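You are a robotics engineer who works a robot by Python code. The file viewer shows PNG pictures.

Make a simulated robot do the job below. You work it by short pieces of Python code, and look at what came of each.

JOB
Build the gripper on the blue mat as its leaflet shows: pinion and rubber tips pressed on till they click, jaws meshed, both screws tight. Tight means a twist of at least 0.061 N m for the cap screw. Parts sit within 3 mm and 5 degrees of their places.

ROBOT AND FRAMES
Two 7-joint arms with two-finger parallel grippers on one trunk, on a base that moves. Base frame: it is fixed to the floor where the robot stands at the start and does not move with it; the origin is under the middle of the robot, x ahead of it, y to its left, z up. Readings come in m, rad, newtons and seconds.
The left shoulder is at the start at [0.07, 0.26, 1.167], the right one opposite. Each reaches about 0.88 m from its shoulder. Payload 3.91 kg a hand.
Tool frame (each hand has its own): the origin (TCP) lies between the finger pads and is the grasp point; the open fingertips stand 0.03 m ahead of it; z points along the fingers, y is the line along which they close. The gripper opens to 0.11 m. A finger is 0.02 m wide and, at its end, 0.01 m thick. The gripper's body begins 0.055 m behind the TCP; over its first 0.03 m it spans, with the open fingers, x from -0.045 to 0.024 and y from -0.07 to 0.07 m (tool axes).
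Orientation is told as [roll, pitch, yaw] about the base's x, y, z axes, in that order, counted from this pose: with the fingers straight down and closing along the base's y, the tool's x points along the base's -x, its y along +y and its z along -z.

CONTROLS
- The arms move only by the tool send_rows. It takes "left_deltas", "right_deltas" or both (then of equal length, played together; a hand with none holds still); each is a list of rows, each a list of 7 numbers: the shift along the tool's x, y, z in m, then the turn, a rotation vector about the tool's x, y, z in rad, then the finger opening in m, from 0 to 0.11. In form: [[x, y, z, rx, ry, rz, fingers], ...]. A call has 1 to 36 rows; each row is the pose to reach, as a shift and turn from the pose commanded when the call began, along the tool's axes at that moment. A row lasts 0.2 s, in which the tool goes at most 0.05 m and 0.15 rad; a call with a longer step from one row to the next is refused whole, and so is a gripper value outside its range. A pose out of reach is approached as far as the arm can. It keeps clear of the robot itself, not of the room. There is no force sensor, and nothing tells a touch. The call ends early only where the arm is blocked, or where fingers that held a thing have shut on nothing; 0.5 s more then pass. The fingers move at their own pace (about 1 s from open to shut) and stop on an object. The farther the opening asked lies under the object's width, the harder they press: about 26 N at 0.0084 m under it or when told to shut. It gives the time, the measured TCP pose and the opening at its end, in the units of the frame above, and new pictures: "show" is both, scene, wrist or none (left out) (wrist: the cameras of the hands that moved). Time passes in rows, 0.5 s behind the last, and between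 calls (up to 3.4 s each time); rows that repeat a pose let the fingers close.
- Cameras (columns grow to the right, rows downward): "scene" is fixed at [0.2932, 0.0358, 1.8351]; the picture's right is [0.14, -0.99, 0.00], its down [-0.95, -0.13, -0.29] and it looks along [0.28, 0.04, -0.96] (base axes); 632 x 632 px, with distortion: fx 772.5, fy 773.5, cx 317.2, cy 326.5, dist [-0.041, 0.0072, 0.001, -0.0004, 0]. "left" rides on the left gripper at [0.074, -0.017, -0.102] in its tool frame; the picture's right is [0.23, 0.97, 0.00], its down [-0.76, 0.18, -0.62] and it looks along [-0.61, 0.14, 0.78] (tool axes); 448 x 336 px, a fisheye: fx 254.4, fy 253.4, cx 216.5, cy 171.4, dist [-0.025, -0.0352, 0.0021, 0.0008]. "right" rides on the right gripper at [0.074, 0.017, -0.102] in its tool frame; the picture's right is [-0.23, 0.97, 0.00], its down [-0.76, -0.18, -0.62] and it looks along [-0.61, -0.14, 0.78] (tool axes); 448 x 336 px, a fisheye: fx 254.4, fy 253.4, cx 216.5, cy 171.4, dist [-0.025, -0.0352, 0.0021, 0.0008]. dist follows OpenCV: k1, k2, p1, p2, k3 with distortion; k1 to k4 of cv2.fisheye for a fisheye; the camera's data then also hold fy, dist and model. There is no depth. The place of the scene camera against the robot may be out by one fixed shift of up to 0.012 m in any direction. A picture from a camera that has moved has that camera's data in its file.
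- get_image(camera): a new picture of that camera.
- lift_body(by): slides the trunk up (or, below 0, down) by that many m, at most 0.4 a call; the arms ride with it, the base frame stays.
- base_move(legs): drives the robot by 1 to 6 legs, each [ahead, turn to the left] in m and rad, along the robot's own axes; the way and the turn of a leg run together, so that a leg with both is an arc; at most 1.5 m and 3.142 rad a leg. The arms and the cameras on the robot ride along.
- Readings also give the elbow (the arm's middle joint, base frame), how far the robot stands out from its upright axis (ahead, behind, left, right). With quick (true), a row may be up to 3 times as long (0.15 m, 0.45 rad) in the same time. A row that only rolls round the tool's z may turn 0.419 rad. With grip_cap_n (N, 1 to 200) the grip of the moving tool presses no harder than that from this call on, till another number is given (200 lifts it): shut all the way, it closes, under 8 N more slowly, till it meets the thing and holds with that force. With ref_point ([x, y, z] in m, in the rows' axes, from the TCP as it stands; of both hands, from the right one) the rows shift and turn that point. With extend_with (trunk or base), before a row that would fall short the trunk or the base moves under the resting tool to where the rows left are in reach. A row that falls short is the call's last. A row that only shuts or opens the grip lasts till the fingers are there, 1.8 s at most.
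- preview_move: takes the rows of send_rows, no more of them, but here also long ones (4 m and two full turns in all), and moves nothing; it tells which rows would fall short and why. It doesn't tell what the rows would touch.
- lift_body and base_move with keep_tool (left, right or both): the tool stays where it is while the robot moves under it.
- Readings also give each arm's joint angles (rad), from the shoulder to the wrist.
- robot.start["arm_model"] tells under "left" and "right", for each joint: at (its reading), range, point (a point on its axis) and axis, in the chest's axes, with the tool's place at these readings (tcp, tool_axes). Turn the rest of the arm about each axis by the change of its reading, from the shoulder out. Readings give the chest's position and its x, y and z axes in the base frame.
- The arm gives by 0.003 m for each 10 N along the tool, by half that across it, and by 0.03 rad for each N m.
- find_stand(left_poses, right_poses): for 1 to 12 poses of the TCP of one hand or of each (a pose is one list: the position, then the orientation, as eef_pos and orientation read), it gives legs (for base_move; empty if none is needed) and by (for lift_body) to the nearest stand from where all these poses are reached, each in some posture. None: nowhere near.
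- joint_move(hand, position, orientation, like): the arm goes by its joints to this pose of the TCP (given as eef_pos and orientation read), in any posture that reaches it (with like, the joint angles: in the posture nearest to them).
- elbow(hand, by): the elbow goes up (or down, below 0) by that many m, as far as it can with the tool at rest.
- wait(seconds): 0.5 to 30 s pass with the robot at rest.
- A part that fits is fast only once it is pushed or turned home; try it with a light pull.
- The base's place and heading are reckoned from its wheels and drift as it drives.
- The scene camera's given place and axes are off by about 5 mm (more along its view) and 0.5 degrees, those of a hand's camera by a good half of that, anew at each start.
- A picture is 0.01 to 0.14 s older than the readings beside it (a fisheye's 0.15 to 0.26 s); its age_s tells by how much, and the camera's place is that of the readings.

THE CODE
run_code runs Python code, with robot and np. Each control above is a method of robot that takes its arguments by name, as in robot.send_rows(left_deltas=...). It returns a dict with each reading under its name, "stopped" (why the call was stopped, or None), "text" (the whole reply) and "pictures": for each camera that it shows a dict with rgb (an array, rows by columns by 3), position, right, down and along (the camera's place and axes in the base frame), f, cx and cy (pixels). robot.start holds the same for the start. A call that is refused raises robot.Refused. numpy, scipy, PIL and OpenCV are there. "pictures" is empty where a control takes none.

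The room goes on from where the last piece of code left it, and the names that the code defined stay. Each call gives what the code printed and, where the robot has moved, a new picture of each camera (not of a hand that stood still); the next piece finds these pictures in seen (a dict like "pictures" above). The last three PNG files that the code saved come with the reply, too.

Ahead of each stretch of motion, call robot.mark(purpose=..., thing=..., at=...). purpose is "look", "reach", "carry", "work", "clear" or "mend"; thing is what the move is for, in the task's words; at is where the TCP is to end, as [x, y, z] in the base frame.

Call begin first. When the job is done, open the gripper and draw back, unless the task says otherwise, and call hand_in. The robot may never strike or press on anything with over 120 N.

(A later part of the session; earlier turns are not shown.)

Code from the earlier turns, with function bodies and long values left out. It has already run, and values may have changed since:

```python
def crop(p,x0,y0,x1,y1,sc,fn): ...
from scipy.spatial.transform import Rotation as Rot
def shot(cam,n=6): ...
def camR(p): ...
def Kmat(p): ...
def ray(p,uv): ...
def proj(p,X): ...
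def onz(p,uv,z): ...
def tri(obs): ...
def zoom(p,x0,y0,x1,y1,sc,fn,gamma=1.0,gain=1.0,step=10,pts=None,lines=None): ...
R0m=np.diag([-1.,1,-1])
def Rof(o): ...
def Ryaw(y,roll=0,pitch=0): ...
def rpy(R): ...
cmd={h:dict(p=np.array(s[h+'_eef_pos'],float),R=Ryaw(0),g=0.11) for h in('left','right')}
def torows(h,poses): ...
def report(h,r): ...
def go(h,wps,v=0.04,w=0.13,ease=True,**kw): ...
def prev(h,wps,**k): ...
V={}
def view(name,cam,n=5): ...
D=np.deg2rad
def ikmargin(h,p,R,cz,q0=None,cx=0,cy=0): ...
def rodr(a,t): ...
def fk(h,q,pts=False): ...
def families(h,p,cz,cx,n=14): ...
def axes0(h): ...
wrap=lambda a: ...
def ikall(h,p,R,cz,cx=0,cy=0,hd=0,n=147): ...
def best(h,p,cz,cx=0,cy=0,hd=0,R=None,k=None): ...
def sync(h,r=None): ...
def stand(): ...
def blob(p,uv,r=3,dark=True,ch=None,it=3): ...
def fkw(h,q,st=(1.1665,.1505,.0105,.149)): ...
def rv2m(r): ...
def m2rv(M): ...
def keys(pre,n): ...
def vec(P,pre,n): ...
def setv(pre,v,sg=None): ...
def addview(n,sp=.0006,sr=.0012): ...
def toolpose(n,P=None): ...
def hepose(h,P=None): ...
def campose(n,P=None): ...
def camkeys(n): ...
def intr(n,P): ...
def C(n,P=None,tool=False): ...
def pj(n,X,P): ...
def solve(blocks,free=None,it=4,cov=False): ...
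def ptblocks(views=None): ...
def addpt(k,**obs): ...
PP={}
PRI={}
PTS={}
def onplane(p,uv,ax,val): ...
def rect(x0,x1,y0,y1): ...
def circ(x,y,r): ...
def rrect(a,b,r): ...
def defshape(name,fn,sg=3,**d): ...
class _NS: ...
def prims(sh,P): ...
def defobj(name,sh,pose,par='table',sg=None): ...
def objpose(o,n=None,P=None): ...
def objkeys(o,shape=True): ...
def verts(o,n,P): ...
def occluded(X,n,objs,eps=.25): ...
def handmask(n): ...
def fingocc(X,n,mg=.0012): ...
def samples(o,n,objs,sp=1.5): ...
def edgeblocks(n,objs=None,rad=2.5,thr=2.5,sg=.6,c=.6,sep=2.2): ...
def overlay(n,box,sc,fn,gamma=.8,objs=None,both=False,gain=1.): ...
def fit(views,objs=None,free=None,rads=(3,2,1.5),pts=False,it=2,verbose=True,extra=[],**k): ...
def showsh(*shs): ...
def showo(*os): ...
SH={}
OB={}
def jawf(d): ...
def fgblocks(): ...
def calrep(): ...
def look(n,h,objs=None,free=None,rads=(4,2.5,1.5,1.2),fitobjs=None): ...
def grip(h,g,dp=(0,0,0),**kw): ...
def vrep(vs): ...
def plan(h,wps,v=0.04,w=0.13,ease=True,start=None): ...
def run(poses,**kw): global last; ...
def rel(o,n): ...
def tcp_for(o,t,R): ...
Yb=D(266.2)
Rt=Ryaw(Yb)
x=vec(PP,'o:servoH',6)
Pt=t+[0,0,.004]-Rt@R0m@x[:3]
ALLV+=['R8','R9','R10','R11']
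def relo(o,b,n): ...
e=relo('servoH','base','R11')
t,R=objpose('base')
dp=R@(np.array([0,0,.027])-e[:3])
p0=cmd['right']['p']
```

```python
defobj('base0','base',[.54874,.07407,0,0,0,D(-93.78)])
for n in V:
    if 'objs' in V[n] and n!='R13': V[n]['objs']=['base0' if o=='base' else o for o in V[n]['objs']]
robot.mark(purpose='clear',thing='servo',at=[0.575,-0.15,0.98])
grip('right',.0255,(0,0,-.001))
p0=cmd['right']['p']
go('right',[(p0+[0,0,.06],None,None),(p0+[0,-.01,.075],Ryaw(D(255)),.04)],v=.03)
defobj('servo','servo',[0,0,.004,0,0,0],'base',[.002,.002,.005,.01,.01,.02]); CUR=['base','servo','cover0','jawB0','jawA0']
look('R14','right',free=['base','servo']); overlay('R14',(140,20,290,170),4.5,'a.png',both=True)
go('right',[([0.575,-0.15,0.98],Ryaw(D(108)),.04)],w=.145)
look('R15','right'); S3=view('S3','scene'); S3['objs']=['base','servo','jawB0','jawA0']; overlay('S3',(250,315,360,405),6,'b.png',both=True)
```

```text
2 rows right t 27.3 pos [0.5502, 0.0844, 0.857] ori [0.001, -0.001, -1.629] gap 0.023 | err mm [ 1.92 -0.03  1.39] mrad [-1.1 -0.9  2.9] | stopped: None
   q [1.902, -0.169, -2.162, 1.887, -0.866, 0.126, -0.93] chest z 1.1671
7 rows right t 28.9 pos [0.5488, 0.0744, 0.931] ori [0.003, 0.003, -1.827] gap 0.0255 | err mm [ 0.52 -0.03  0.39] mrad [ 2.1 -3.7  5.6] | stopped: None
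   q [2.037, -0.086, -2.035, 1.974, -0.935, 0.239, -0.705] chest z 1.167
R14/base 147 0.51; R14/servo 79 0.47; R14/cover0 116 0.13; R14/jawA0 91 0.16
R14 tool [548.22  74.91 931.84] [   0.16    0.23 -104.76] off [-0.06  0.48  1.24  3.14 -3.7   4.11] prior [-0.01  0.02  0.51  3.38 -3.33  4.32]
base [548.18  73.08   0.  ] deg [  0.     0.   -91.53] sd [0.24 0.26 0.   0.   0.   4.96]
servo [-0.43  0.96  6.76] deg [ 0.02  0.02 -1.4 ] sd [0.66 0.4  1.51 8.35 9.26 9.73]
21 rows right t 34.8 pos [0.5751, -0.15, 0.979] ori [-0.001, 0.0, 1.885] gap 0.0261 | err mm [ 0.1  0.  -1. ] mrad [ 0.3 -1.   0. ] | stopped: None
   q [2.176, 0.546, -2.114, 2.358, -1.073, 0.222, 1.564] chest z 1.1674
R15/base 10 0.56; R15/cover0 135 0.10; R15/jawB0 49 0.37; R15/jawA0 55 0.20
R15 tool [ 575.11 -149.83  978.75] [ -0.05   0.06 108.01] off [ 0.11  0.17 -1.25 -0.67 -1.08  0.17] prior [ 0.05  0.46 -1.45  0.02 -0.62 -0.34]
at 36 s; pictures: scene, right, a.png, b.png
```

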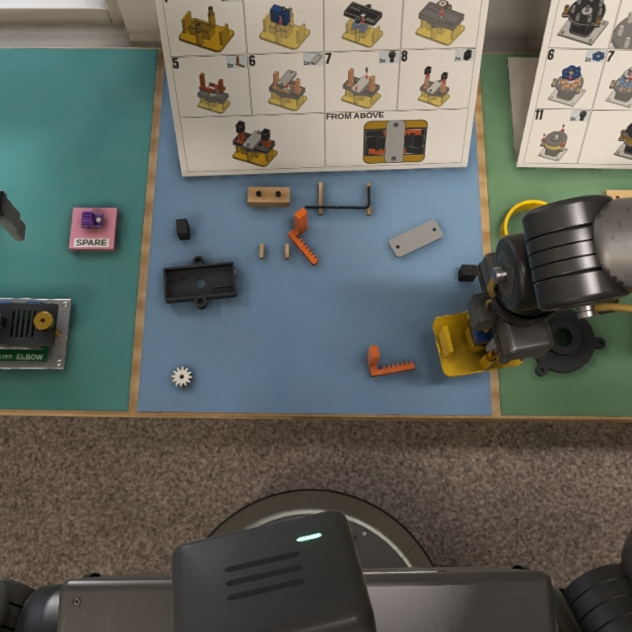

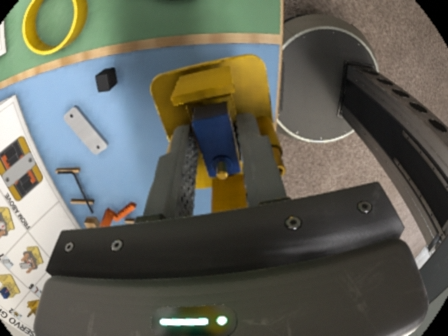

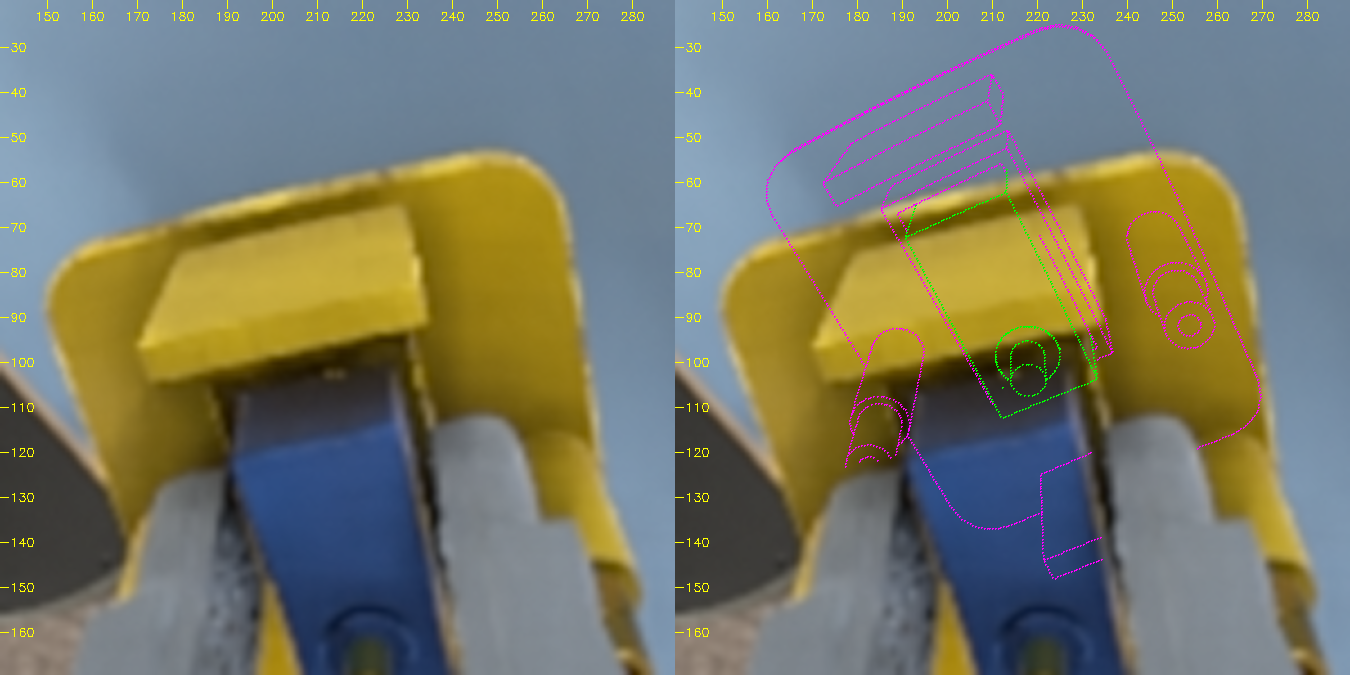

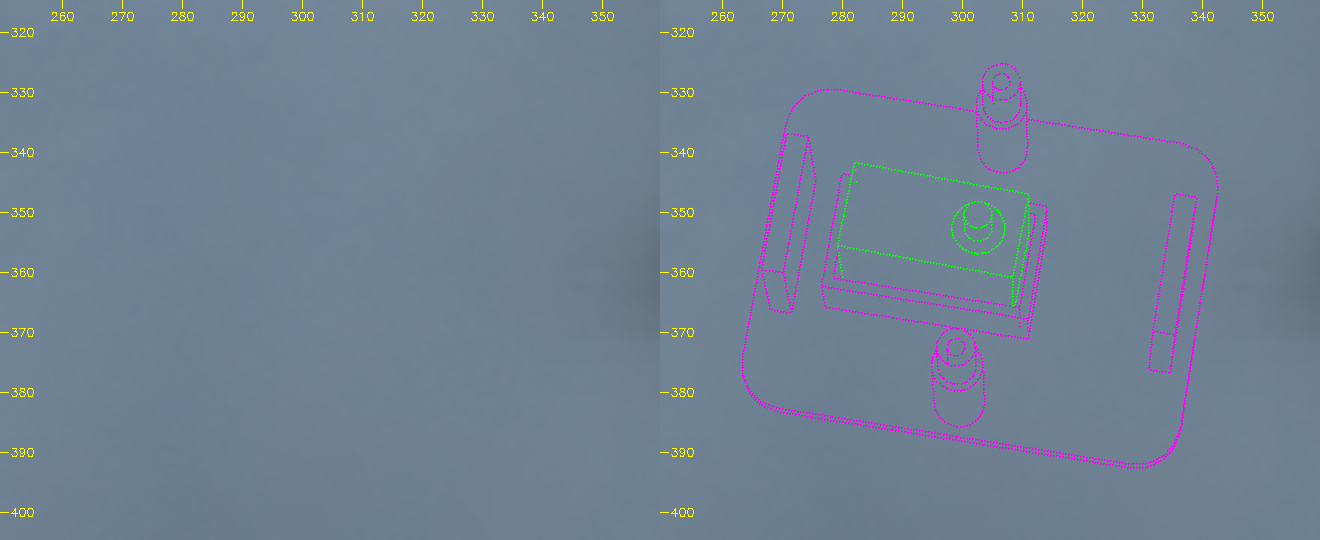

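```python
PRI['s:base:kt']=(.0025,.003)
for n in('R14','R15'):
    defobj('baseH','base',[.0117,0,-.057,0,0,0],'right',[.003,.003,.003,.05,.05,.05]); defobj('servoB','servo',[0,0,.004,0,0,0],'baseH',[.002,.002,.005,.01,.01,.02])
    V[n]['objs']=['baseH','servoB','cover0','jawA0']
    fit([n],free=lambda k:k.startswith('v:'+n) or k.startswith('o:baseH') or k.startswith('o:servoB'),rads=(5,4,3,2,1.5)); showo('baseH','servoB')
overlay('R15',(140,40,300,215),4.3,'a.png',both=True)
```

```text
R14/baseH 413 0.39; R14/servoB 218 0.23; R14/cover0 117 0.12; R14/jawA0 92 0.15
baseH [ 11.89  -0.2  -59.19] deg [-0.27  0.07  0.27] sd [0.09 0.06 0.14 1.88 1.59 1.3 ]
servoB [-1.49  0.64  8.94] deg [ 0.03  0.28 -0.04] sd [0.39 0.13 0.36 3.74 6.33 3.46]
R15/baseH 391 0.28; R15/servoB 211 0.27; R15/cover0 135 0.11; R15/jawA0 57 0.24
baseH [ 11.72   0.1  -58.72] deg [0.12 0.25 0.09] sd [0.09 0.06 0.14 1.94 1.42 1.3 ]
servoB [-1.4  0.4  9. ] deg [-0.34 -0.06 -0.12] sd [0.37 0.14 0.34 3.84 6.22 3.56]
at 36 s; pictures: a.png
```

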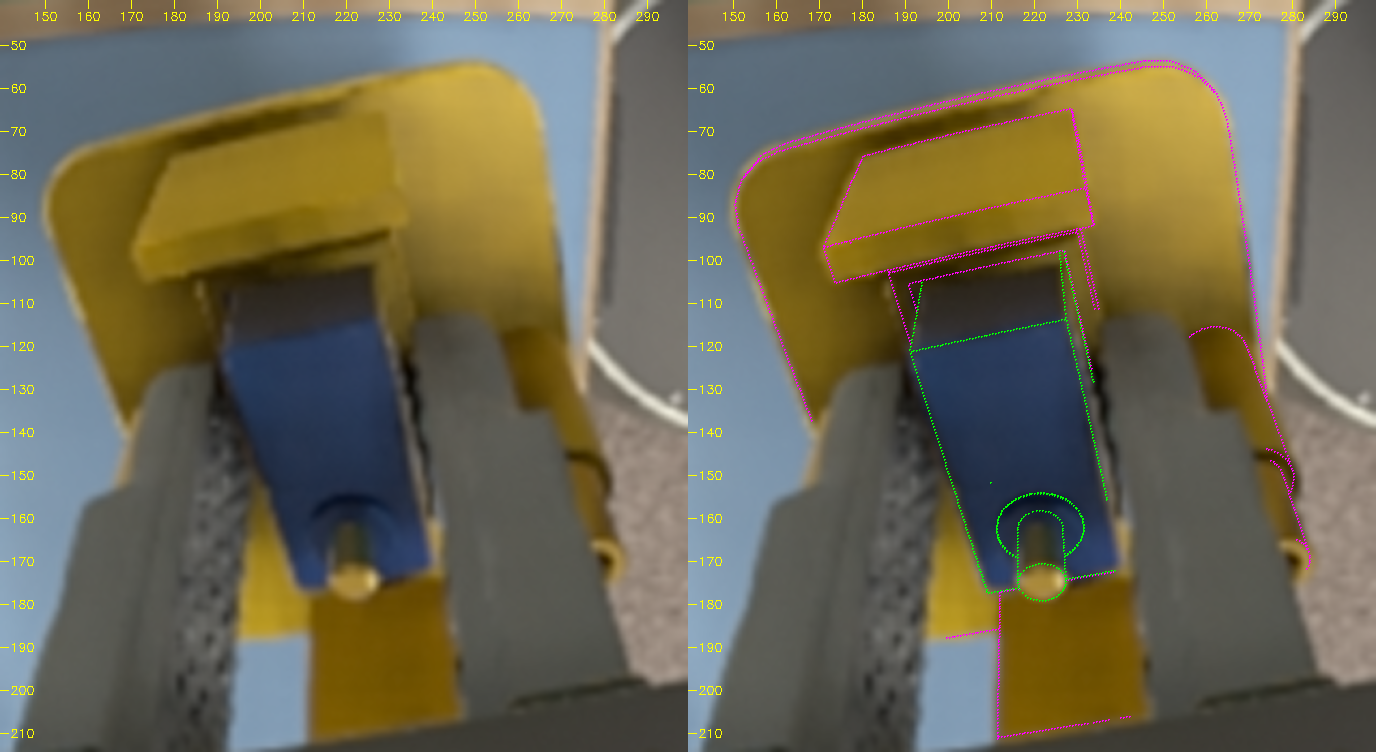

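```python
robot.mark(purpose='mend',thing='base',at=[0.5492,0.0848,0.859])
go('right',[([0.556,0.075,0.945],Ryaw(D(255)),None),([0.5492,0.0848,0.91],Ryaw(D(266.2)),None),([0.5492,0.0848,0.864],None,None)],v=.025,w=.13)
CUR=['baseH','servoB','cover0','jawA0']
look('R16','right',free=['baseH']); print(objpose('baseH','R16')[0])
```

```text
27 rows right t 42.4 pos [0.5485, 0.0859, 0.8644] ori [-0.004, -0.002, -1.633] gap 0.0261 | err mm [-0.7  1.1  0.4] mrad [-1.7  4.1  4.1] | stopped: None
   q [1.916, -0.166, -2.152, 1.888, -0.867, 0.145, -0.927] chest z 1.1667
R16/baseH 406 0.35; R16/servoB 215 0.34; R16/cover0 51 0.18; R16/jawA0 195 0.18
R16 tool [548.79  85.93 864.28] [ -0.17  -0.1  -93.58] off [-0.41  1.13  0.28 -1.5   3.1   3.8 ] prior [-0.26  0.88  0.29 -1.26  3.38  3.86]
baseH [ 11.23   0.28 -57.83] deg [ 0.19  0.55 -0.06] sd [0.09 0.06 0.13 1.4  1.65 1.27]
[0.5482 0.0746 0.8065]
at 43 s; pictures: scene, right
```

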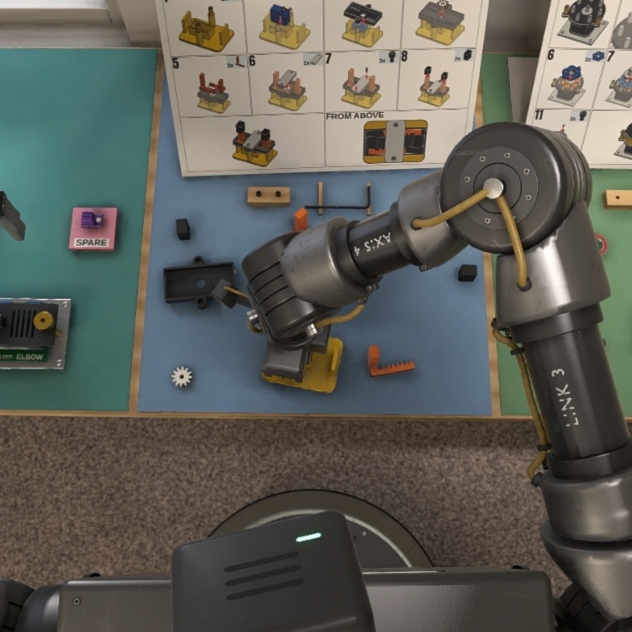

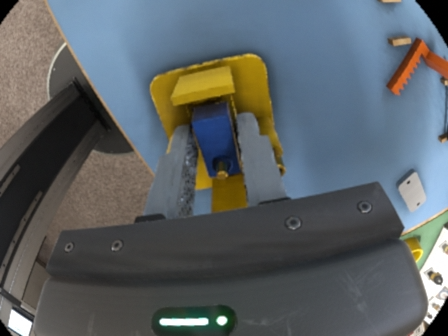

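```python
go('right',[(cmd['right']['p']+[0,0,-.0065],None,None)],v=.005)
grip('right',.022)
robot.mark(purpose='clear',thing='servo',at=[0.5495,0.089,0.883])
go('right',[(cmd['right']['p']+[0.0003,.004,.012],None,None),(cmd['right']['p']+[0.0003,.004,.025],None,None)],v=.01)
defobj('base','base',[.5482,.0746,0,0,0,D(-93.6)]); defobj('servo','servo',[0,0,.007,0,0,0],'base',[.002,.002,.005,.01,.01,.02]); CUR=['base','servo','cover0','jawB0','jawA0']
look('R17','right',free=['base','servo']); overlay('R17',(140,20,300,200),4.3,'a.png',both=True)
```

```text
5 rows right t 46.1 pos [0.5497, 0.0842, 0.8576] ori [-0.002, -0.002, -1.633] gap 0.0261 | err mm [ 0.5 -0.6  0.1] mrad [-1.9  2.1  4.1] | stopped: None
   q [1.902, -0.169, -2.161, 1.883, -0.866, 0.133, -0.93] chest z 1.1667
1 rows right t 46.7 pos [0.5498, 0.0844, 0.8575] ori [0.0, -0.002, -1.635] gap 0.0212 | err mm [ 0.6 -0.4  0. ] mrad [-2.   0.1  2.1] | stopped: None
   q [1.902, -0.171, -2.161, 1.883, -0.866, 0.131, -0.929] chest z 1.1667
6 rows right t 48.2 pos [0.5479, 0.0897, 0.8822] ori [0.0, -0.002, -1.635] gap 0.0211 | err mm [-1.6  0.9 -0.3] mrad [-2.   0.1  2.1] | stopped: None
   q [1.951, -0.164, -2.121, 1.894, -0.885, 0.178, -0.915] chest z 1.1667
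R17/base 361 0.33; R17/servo 137 0.17; R17/cover0 56 0.18; R17/jawA0 205 0.18
R17 tool [549.27  90.25 880.99] [  0.12  -0.17 -93.63] off [-0.23  1.45 -1.51 -3.13 -1.86  2.92] prior [-1.39  0.93 -0.23 -2.63 -0.36  2.08]
base [548.77  73.72   0.  ] deg [  0.     0.   -93.27] sd [0.18 0.19 0.   0.   0.   1.73]
servo [-0.95 -0.08  7.04] deg [0.06 0.34 0.28] sd [0.48 0.18 0.55 4.61 7.48 4.57]
at 48 s; pictures: scene, right, a.png
```

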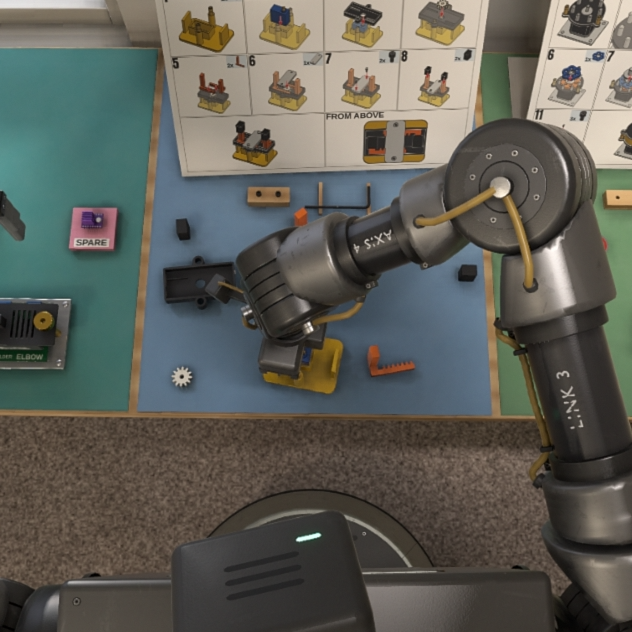

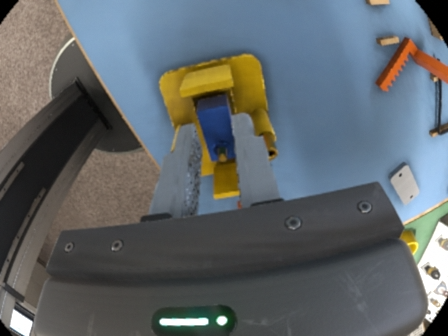

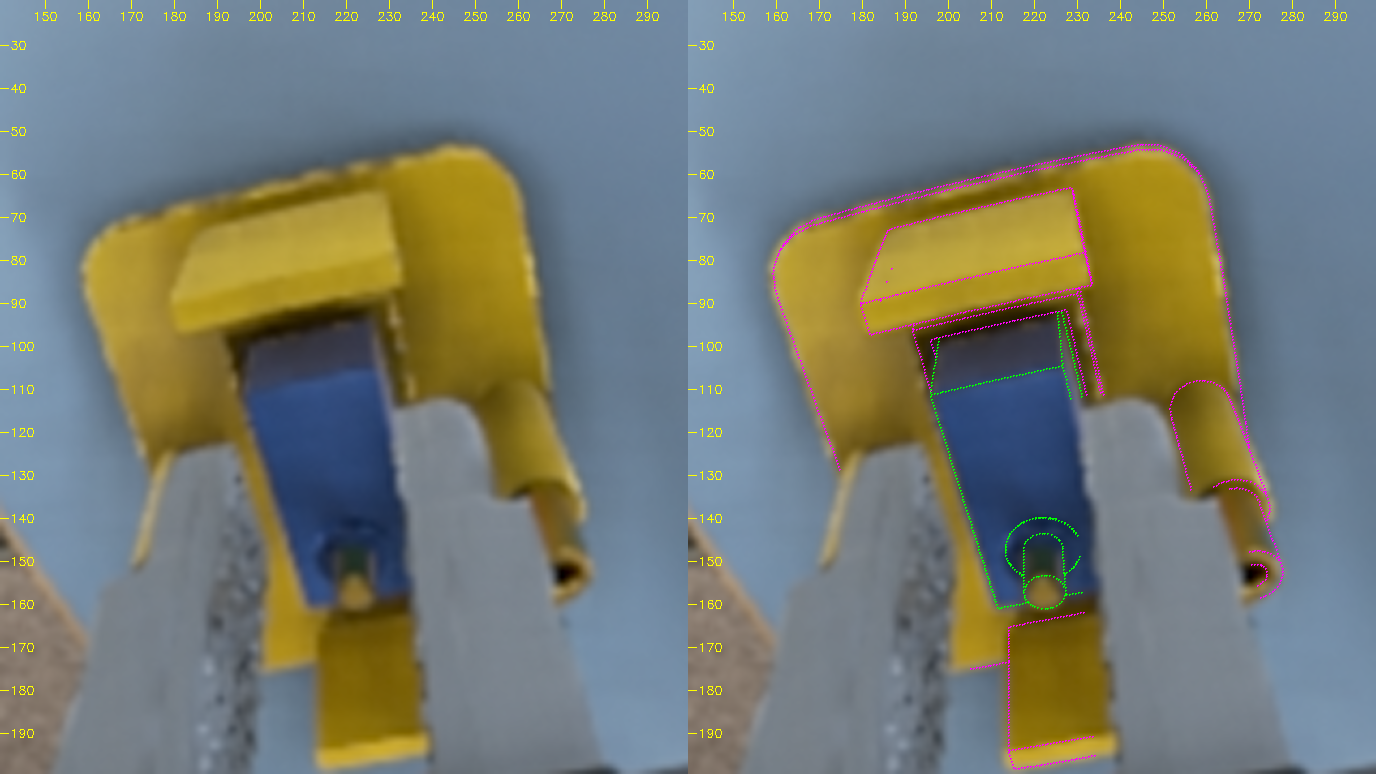

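```python
robot.mark(purpose='clear',thing='servo',at=[0.585,-0.12,1.0])
p0=cmd['right']['p']
go('right',[(p0+[0,0,.035],None,None),([0.585,-0.12,1.0],Ryaw(D(108)),.04)],w=.145)
look('R18','right'); S3=view('S3','scene'); S3['objs']=['base','servo','jawB0','jawA0']
fit(['S3','R17','R18'],free=lambda k:k.startswith(('v:R17','v:R18','o:base:','o:servo:')),rads=(2,1.5,1.2)); showo('base','servo')
overlay('S3',(250,315,360,405),6,'b.png',both=True); overlay('R18',(230,110,370,215),5,'a.png',both=True)
```

```text
24 rows right t 53.1 pos [0.5848, -0.1186, 1.0017] ori [0.0, 0.002, 1.888] gap 0.039 | err mm [-0.2  1.4  1.7] mrad [-1.9 -0.6  3. ] | stopped: None
   q [2.18, 0.482, -2.037, 2.283, -1.105, 0.302, 1.578] chest z 1.1672
R18/base 196 0.34; R18/servo 25 0.30; R18/cover0 129 0.13; R18/jawB0 164 0.29; R18/jawA0 56 0.34
R18 tool [ 584.16 -119.13  999.9 ] [ -0.05   0.19 108.51] off [-0.84  0.87 -0.1  -2.85 -1.84  8.9 ] prior [-0.04  0.7   0.5  -1.67 -0.5   2.15]
S3/base 402 0.18; S3/servo 74 0.24; S3/jawB0 82 0.40; S3/jawA0 77 0.40; R17/base 381 0.35; R17/servo 137 0.21; R17/cover0 57 0.21; R17/jawA0 205 0.17; R18/base 197 0.28; R18/servo 30 0.40; R18/cover0 129 0.12; R18/jawB0 161 0.28; R18/jawA0 60 0.34
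base [548.39  73.7    0.  ] deg [  0.     0.   -93.56] sd [0.06 0.06 0.   0.   0.   1.27]
servo [-0.11  0.05  5.77] deg [0.29 0.11 0.63] sd [0.29 0.17 0.24 4.57 6.85 4.27]
at 53 s; pictures: scene, right, b.png, a.png
```

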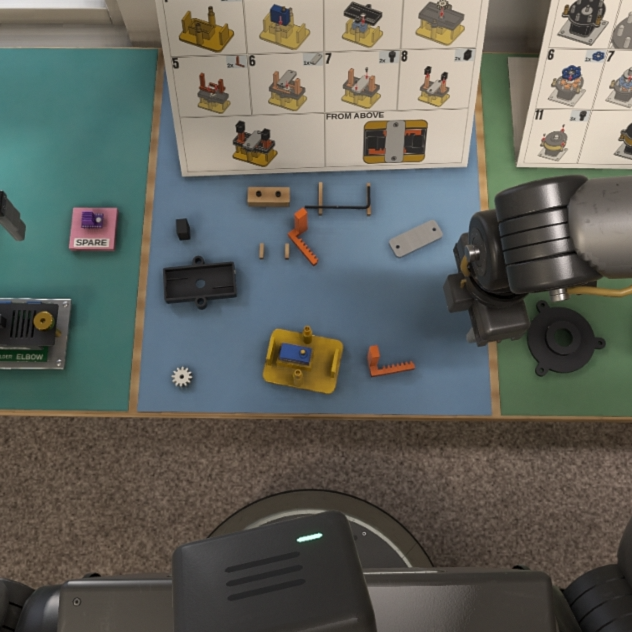

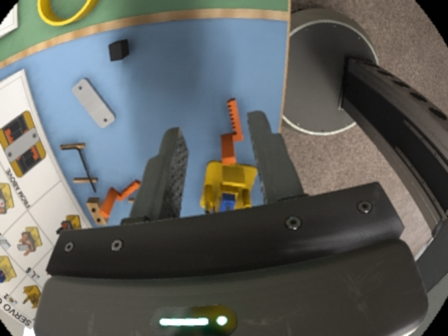

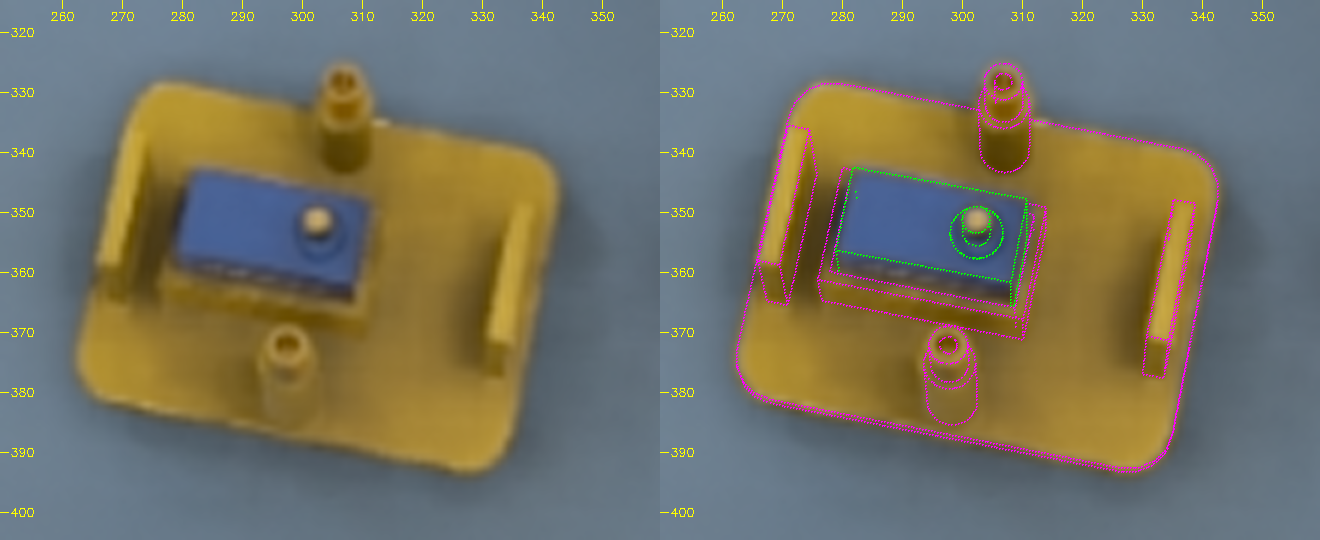

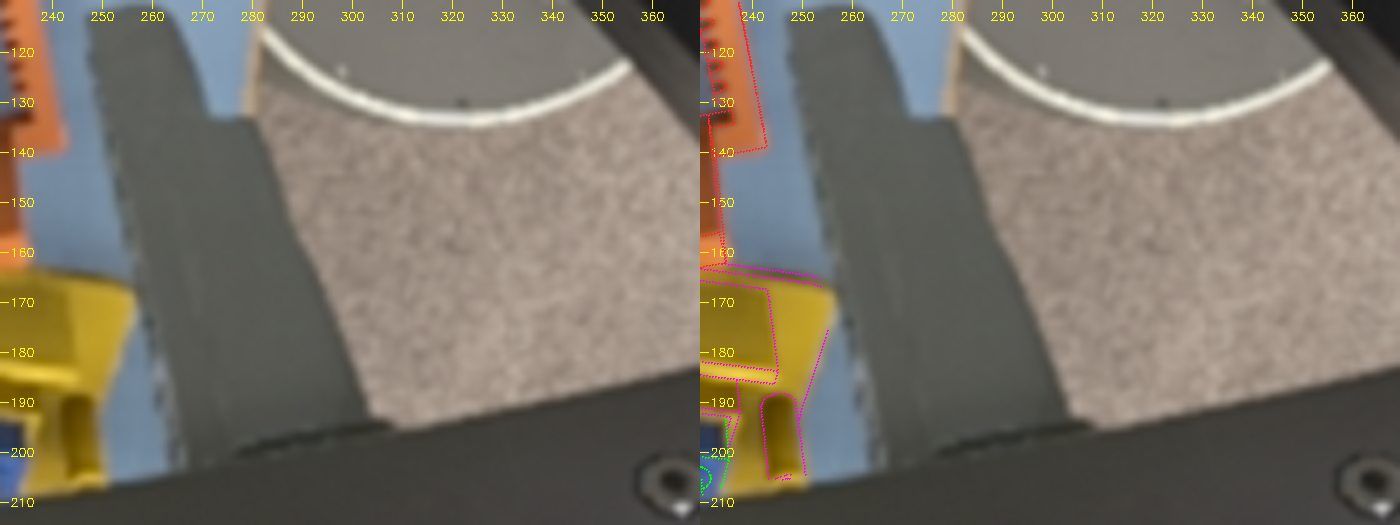

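```python
def trayf(d):
    return [([rect(-d.a,d.a,-d.b,d.b),rect(-d.ia,d.ia,-d.ib,d.ib)],0,d.h),([rect(-d.ia,d.ia,-d.ib,d.ib),circ(0,0,d.hr)],0,d.t)]+[([circ(0,s*d.p,d.er),circ(0,s*d.p,d.eh)],0,d.ez) for s in(1,-1)]
defshape('tray',trayf,a=50,b=25,ia=47,ib=22,h=17,t=4,hr=7,p=30,er=7.5,eh=4.7,ez=17)
c=C('S0'); a=onz(c,(198,260),.817); b=onz(c,(200,301),.817); m=(a+b)/2; yw=np.arctan2(*(a-b)[1::-1])-np.pi/2
defobj('tray0','tray',[m[0],m[1],0,0,0,yw])
def pinf(d):
    L=[]
    for i in range(12):
        a=i*np.pi/6; M=np.array([[np.cos(a),np.sin(a)],[-np.sin(a),np.cos(a)]]); L.append(np.array([(d.rr,-d.wr),(d.rt,-d.wt),(d.rt,d.wt),(d.rr,d.wr)])@M)
    return [([np.vstack(L),circ(0,0,d.hr)],0,d.t)]
defshape('pin',pinf,rr=9.5,rt=14,wr=1.8,wt=.7,hr=3,t=8)
a=onz(c,PTS['pin']['S0'],.808); e=onz(c,(191.8,376.6),.808)-a
defobj('pin0','pin',[a[0],a[1],0,0,0,np.arctan2(e[1],e[0])])
for n in('S0','L0','L1','R7','R8','R9','R10'): V[n]['objs']=V[n]['objs']+['tray0','pin0']
fit(['S0','L0','L1','R7','R8','R10'],objs=['tray0','pin0'],free=lambda k:k.startswith(('o:tray0','o:pin0','s:tray','s:pin')),rads=(2.5,2,1.5,1.2)); showo('tray0','pin0'); showsh('tray','pin')
P=[0.60,0.28,1.02]; Y=D(193)
q=best('left',P,*stand(),R=Ryaw(Y),k=0); print(q)
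robot.mark(purpose='reach',thing='rail tray',at=P)
r=robot.joint_move(hand='left',position=P,orientation=[0,0,float(wrap(Y))],like=[float(x) for x in q[:7]]); last=r
cmd['left']=dict(p=np.array(P),R=Ryaw(Y),g=.11); report('left',r)
CUR=['base','servo','cover0','jawB0','jawA0','tray0','pin0']
look('L2','left'); overlay('L2',(0,0,448,230),3,'a.png'); overlay('R7',(40,110,130,200),7,'b.png',both=True,gamma=.6)
```

```text
S0/tray0 174 0.14; S0/pin0 59 0.09; L0/tray0 47 0.18; L0/pin0 51 0.14; L1/tray0 63 0.25; R7/tray0 224 0.21; R7/pin0 5 0.03; R8/tray0 79 0.08; R10/tray0 92 0.13
tray0 [639.88 232.35   0.  ] deg [  0.     0.   -76.75] sd [0.06 0.08 0.   0.   0.   1.46]
pin0 [503.56 232.68   0.  ] deg [  0.    0.  -84.6] sd [ 0.14  0.14  0.    0.    0.   11.29]
tray {'a': 49.83, 'b': 24.47, 'ia': 47.67, 'ib': 21.41, 'h': 12.58, 't': 3.24, 'hr': 7.11, 'p': 29.94, 'er': 7.63, 'eh': 4.4, 'ez': 12.43}
pin {'rr': 9.63, 'rt': 13.53, 'wr': 1.97, 'wt': 0.79, 'hr': 2.45, 't': 7.22}
[ 2.2318  0.4277 -2.1754  1.9881 -1.06    0.4266 -0.0044  0.3902  0.    ]
left t 59.2 pos [0.6006, 0.2806, 1.0208] ori [0.007, 0.002, -2.912] gap 0.1101 | err mm [0.6 0.6 0.8] mrad [-6.4 -3.5  2.7] | stopped: None
   q [2.206, 0.443, -2.126, 1.986, -1.105, 0.417, -0.01] chest z 1.1661
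L2/base 127 0.38; L2/servo 4 0.82; L2/cover0 36 0.19; L2/jawB0 86 0.27; L2/jawA0 159 0.28; L2/tray0 281 0.29; L2/pin0 34 0.24
L2 tool [ 599.35  279.89 1019.17] [   0.23    0.03 -166.96] off [-0.65 -0.11 -0.83 -3.78 -1.5   0.74] prior [ 0.28  0.41  0.68 -4.54 -2.93  1.64]
at 59 s; pictures: scene, left, a.png, b.png
```

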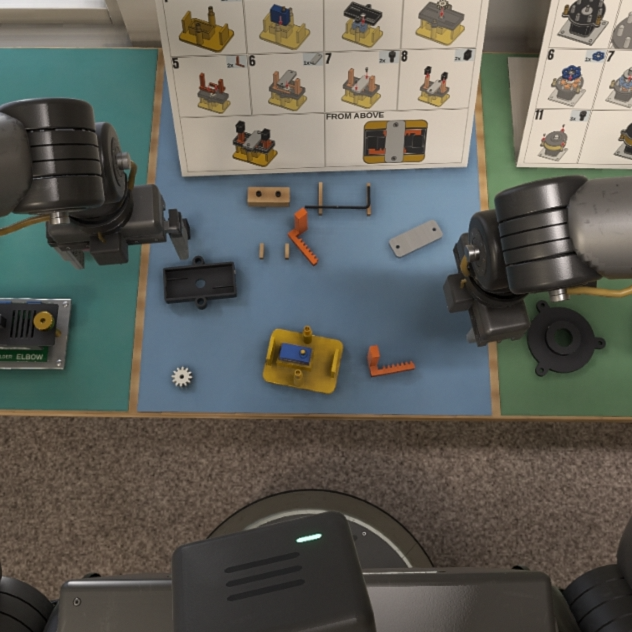

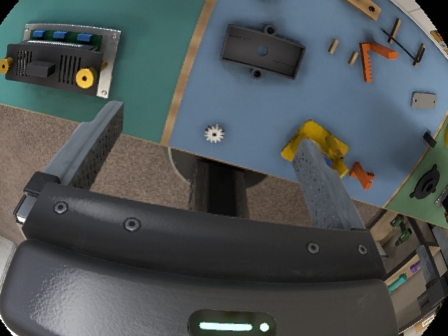

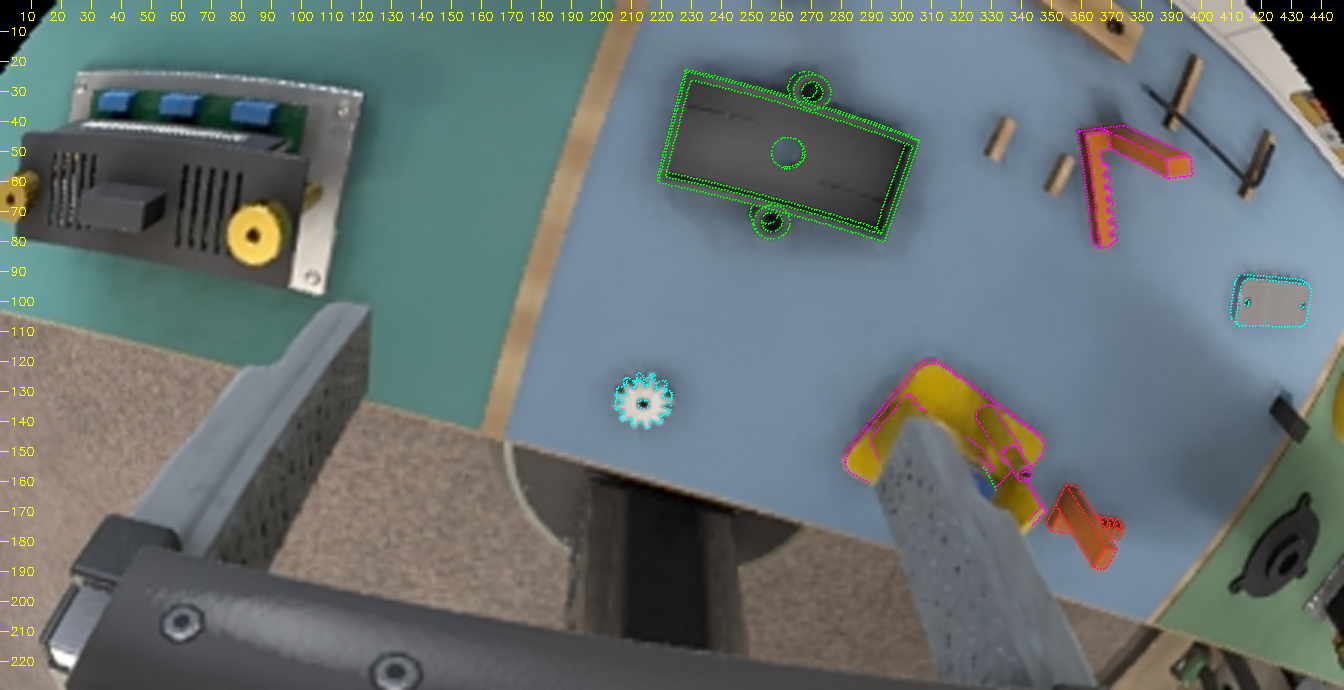

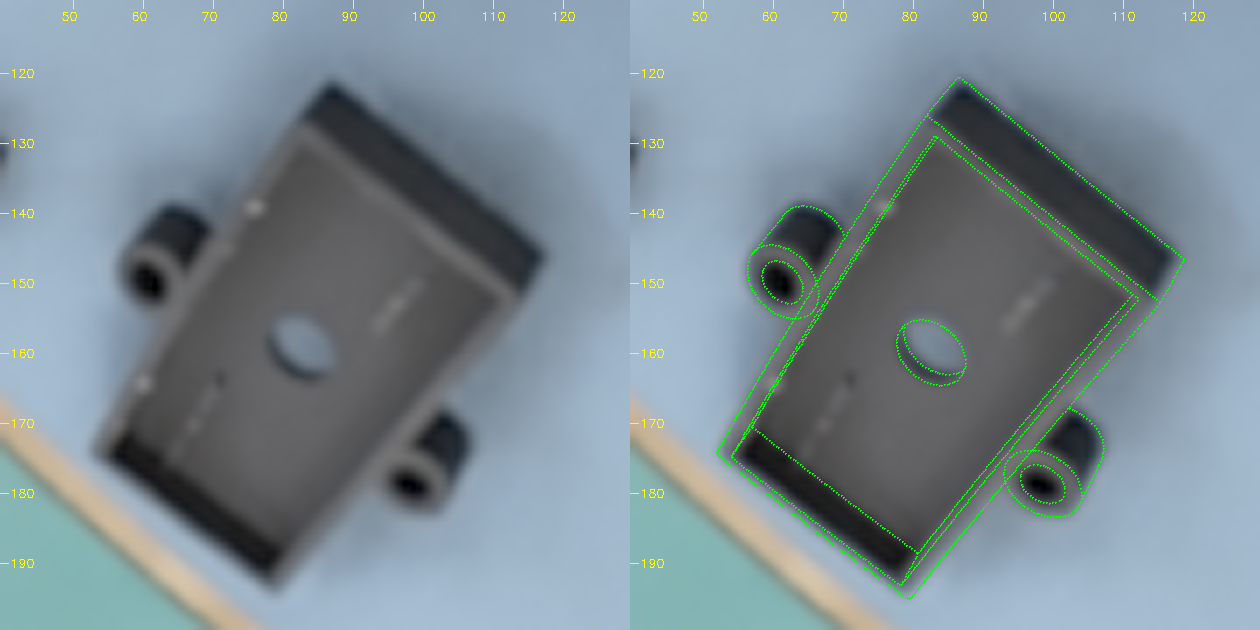

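```python
robot.mark(purpose='reach',thing='rail tray',at=[0.640,0.2323,0.834])
go('left',[([0.640,0.2323,0.865],Ryaw(D(193.2)),None)])
look('L3','left')
ALLV+=['L2','L3','R12','R17','R18','S3']
fit(ALLV,pts=True,rads=(2,1.5,1.2),extra=fgblocks(),verbose=False); calrep(); showo('base','servo','tray0','pin0'); showsh(*SH); vrep(['L2','L3'])
print(rel('tray0','L3')*1e3)
overlay('L3',(110,50,310,180),6,'a.png',gamma=.6); zoom(V['L3'],110,50,310,180,6,'b.png',gamma=.6)
```

```text
8 rows left t 61.0 pos [0.6389, 0.2308, 0.8635] ori [0.007, 0.0, -2.912] gap 0.1101 | err mm [-1.1 -1.5 -1.5] mrad [-6.8 -1.6 -0.8] | stopped: None
   q [1.852, 0.258, -2.199, 1.768, -0.976, 0.164, -0.017] chest z 1.1672
L3/base 40 0.31; L3/cover0 18 0.18; L3/jawA0 255 0.21; L3/tray0 821 0.27
L3 tool [638.22 230.5  863.67] [   0.17   -0.02 -166.91] off [-1.78 -1.8  -1.33 -3.02 -0.34 -1.92] prior [-0.84 -0.94 -0.88 -4.65 -1.25 -0.39]
zt 0.8007123552620591 0.0013113805442957899 fg [ 9.5369 30.9352  0.683 ]
sc [ 1.7  -8.24 -7.36 -7.03 -1.24 -6.68] [1.66 1.42 1.78 1.28 1.65 1.01]
he:left [ 0.52  1.53  0.73 -3.2  -3.94 -0.11] [0.33 0.26 1.32 1.   1.19 1.1 ]
he:right [ 1.34 -0.17 -0.79 -1.79 -2.89 -4.31] [0.23 0.16 1.3  0.53 0.62 0.94]
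base [548.31  73.85   0.  ] deg [  0.    0.  -93.5] sd [0.2  0.2  0.   0.   0.   1.55]
servo [ 0.1  -0.04  5.85] deg [0.2  0.21 0.59] sd [0.3  0.17 0.27 4.57 6.95 4.08]
tray0 [639.99 232.56   0.  ] deg [  0.     0.   -76.74] sd [0.26 0.24 0.   0.   0.   1.17]
pin0 [503.42 233.03   0.  ] deg [  0.     0.   -84.64] sd [ 0.31  0.3   0.    0.    0.   14.79]
base {'a': 50.13, 'b': 37.88, 'r': 10.2, 't': 4.23, 'wx': 43.43, 'wt': 2.41, 'wy': 15.86, 'wh': 41.17, 'py': 29.83, 'pr': 5.73, 'ph': 40.76, 'qr': 4.19, 'hr': 1.96, 'qh': 57.26, 'kx': -10.3, 'ka': 20.51, 'kb': 10.41, 'kt': 2.85, 'kh': 24.21}
servo {'a': 29.75, 'c': 9.42, 'b': 9.63, 'h': 34.85, 'r1': 5.84, 'h1': 34.97, 'r2': 3.06, 'h2': 46.25}
cover {'a': 38.19, 'b': 15.29, 'r': 6.33, 'p': 30.01, 'hr': 1.98, 't': 6.06}
jaw {'a': 4.57, 'b': 7.55, 'h': 56.56, 't': 7.74, 'y0': 21.52, 'yr': 14.28, 'yt': 10.58, 'L': 54.82, 't0': 13.76, 'pt': 6.27, 'wr': 2.42, 'wt': 1.02}
tray {'a': 49.84, 'b': 24.45, 'ia': 46.86, 'ib': 21.35, 'h': 12.78, 't': 3.61, 'hr': 7.01, 'p': 29.94, 'er': 7.91, 'eh': 4.48, 'ez': 12.73}
pin {'rr': 9.63, 'rt': 13.62, 'wr': 2.17, 'wt': 0.45, 'hr': 2.31, 't': 7.46}
L2 [ 0.05  0.29  0.08 -4.56 -2.48  1.5 ] [ 0.28  0.41  0.68 -4.54 -2.93  1.64]
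L3 [-1.31 -1.42 -0.49 -4.05 -1.18 -0.45] [-0.84 -0.94 -0.88 -4.65 -1.25 -0.39]
[  -1.6353   -1.6115  -63.7913   -4.2113   -0.2272 1572.3556]
at 61 s; pictures: scene, left, a.png, b.png
```

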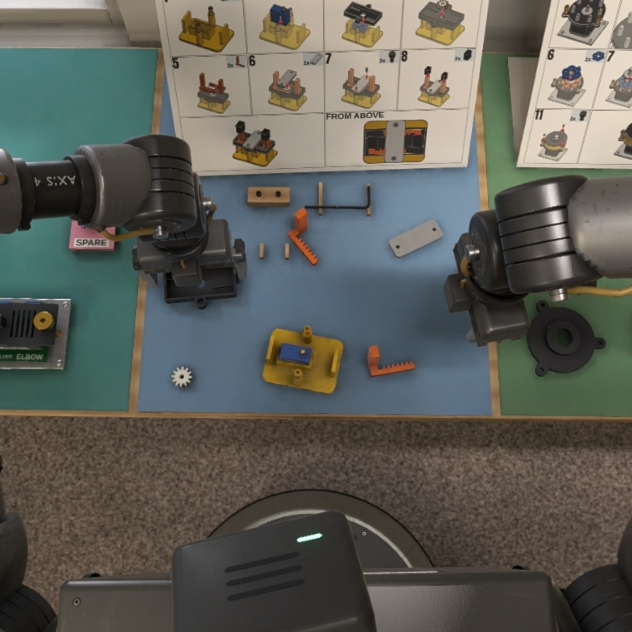

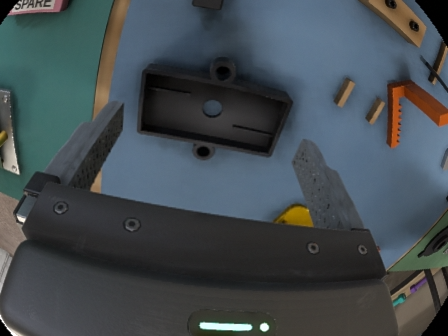

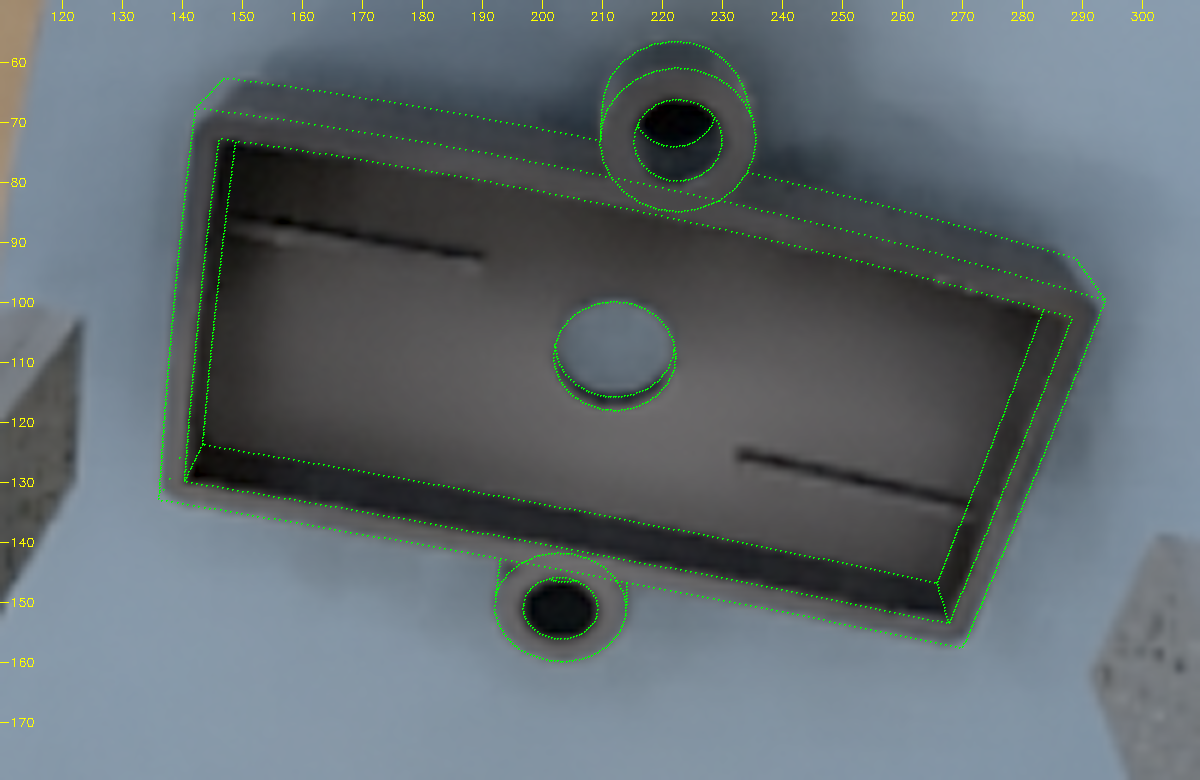

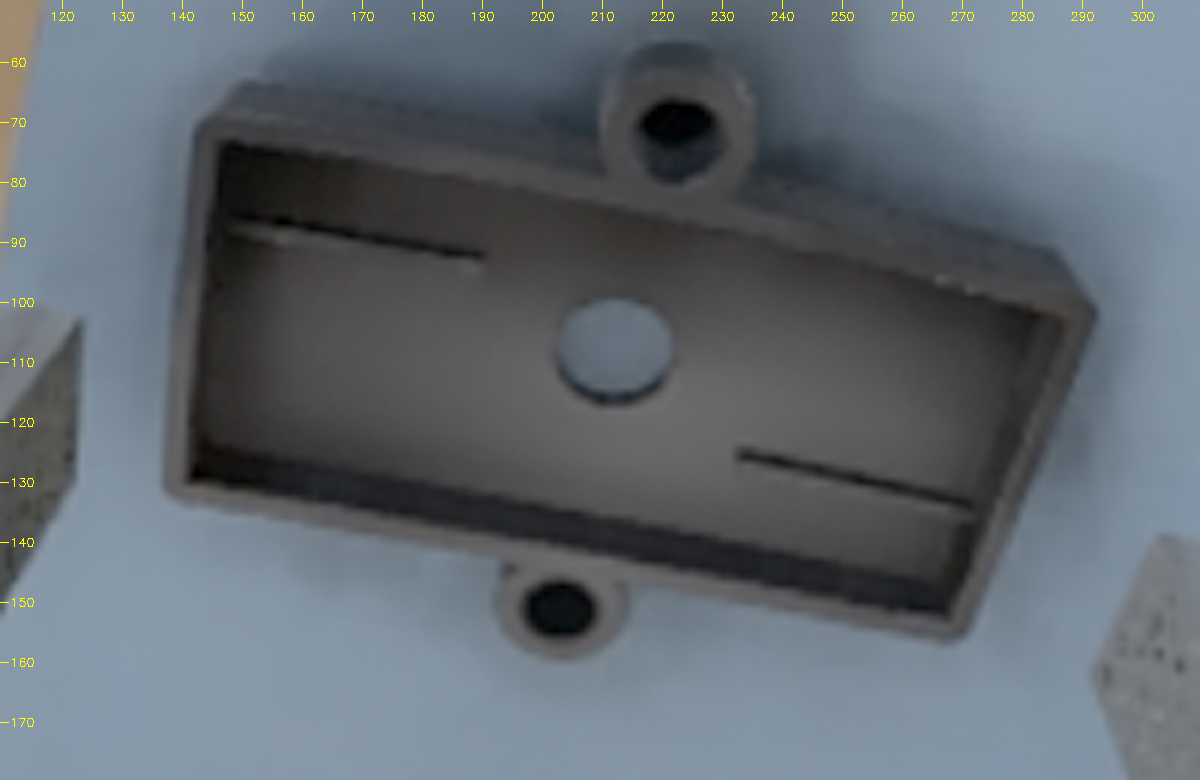

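```python
go('left',[([0.6408,0.2335,0.8345],None,None)],v=.02)
look('L4','left'); x=rel('tray0','L4'); print(x*1e3)
assert abs(x[1])<.003 and -.036<x[2]<-.03
grip('left',0.0)
robot.mark(purpose='carry',thing='rail tray',at=[0.5483,0.0738,0.875])
go('left',[(cmd['left']['p']+[0,0,.02],None,None)],v=.02)
x[1]=0; defobj('trayH','tray',x,'left',[.002,.001,.001,.01,.02,.01]); CUR=['base','servo','cover0','jawB0','jawA0','trayH','pin0']
look('L5','left',free=['trayH']); overlay('L5',(90,60,330,200),5,'a.png',gamma=.6)
```

```text
5 rows left t 62.1 pos [0.6387, 0.2325, 0.8338] ori [0.007, 0.0, -2.912] gap 0.1101 | err mm [-2.1 -1.  -0.7] mrad [-6.8 -1.6 -0.8] | stopped: None
   q [1.791, 0.25, -2.217, 1.733, -0.953, 0.12, -0.042] chest z 1.1672
L4/jawA0 215 0.24; L4/tray0 1014 0.24
L4 tool [639.79 232.38 835.92] [   0.3    -0.01 -166.82] off [-1.01 -1.12  1.42 -5.09 -1.04 -0.4 ] prior [-1.34 -1.13 -0.01 -4.68 -1.66 -1.68]
[  -0.2363   -0.3096  -35.2023   -5.1887    0.1487 1572.3018]
1 rows left t 63.2 pos [0.6389, 0.2327, 0.8336] ori [-0.005, 0.002, -2.917] gap 0.0992 | err mm [-1.9 -0.8 -0.9] mrad [ 5.3 -0.8 -5.8] | stopped: None
   q [1.791, 0.244, -2.218, 1.73, -0.958, 0.12, -0.04] chest z 1.1672
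4 rows left t 64.4 pos [0.6404, 0.233, 0.8543] ori [-0.003, 0.002, -2.917] gap 0.0992 | err mm [-0.4 -0.5 -0.2] mrad [ 3.4 -1.3 -5.8] | stopped: None
   q [1.829, 0.253, -2.199, 1.751, -0.981, 0.15, -0.031] chest z 1.1672
L5/base 12 0.28; L5/jawA0 246 0.17; L5/trayH 986 0.26
L5 tool [641.06 232.79 854.48] [  -0.22    0.09 -167.04] off [ 0.26 -0.71 -0.02  4.02 -0.62 -4.15] prior [-0.23 -0.69  0.16  4.04 -0.79 -4.36]
trayH [  0.13  -0.37 -33.16] deg [ 0.24  0.19 90.16] sd [0.06 0.03 0.08 1.7  1.59 0.96]
at 64 s; pictures: scene, left, a.png
```

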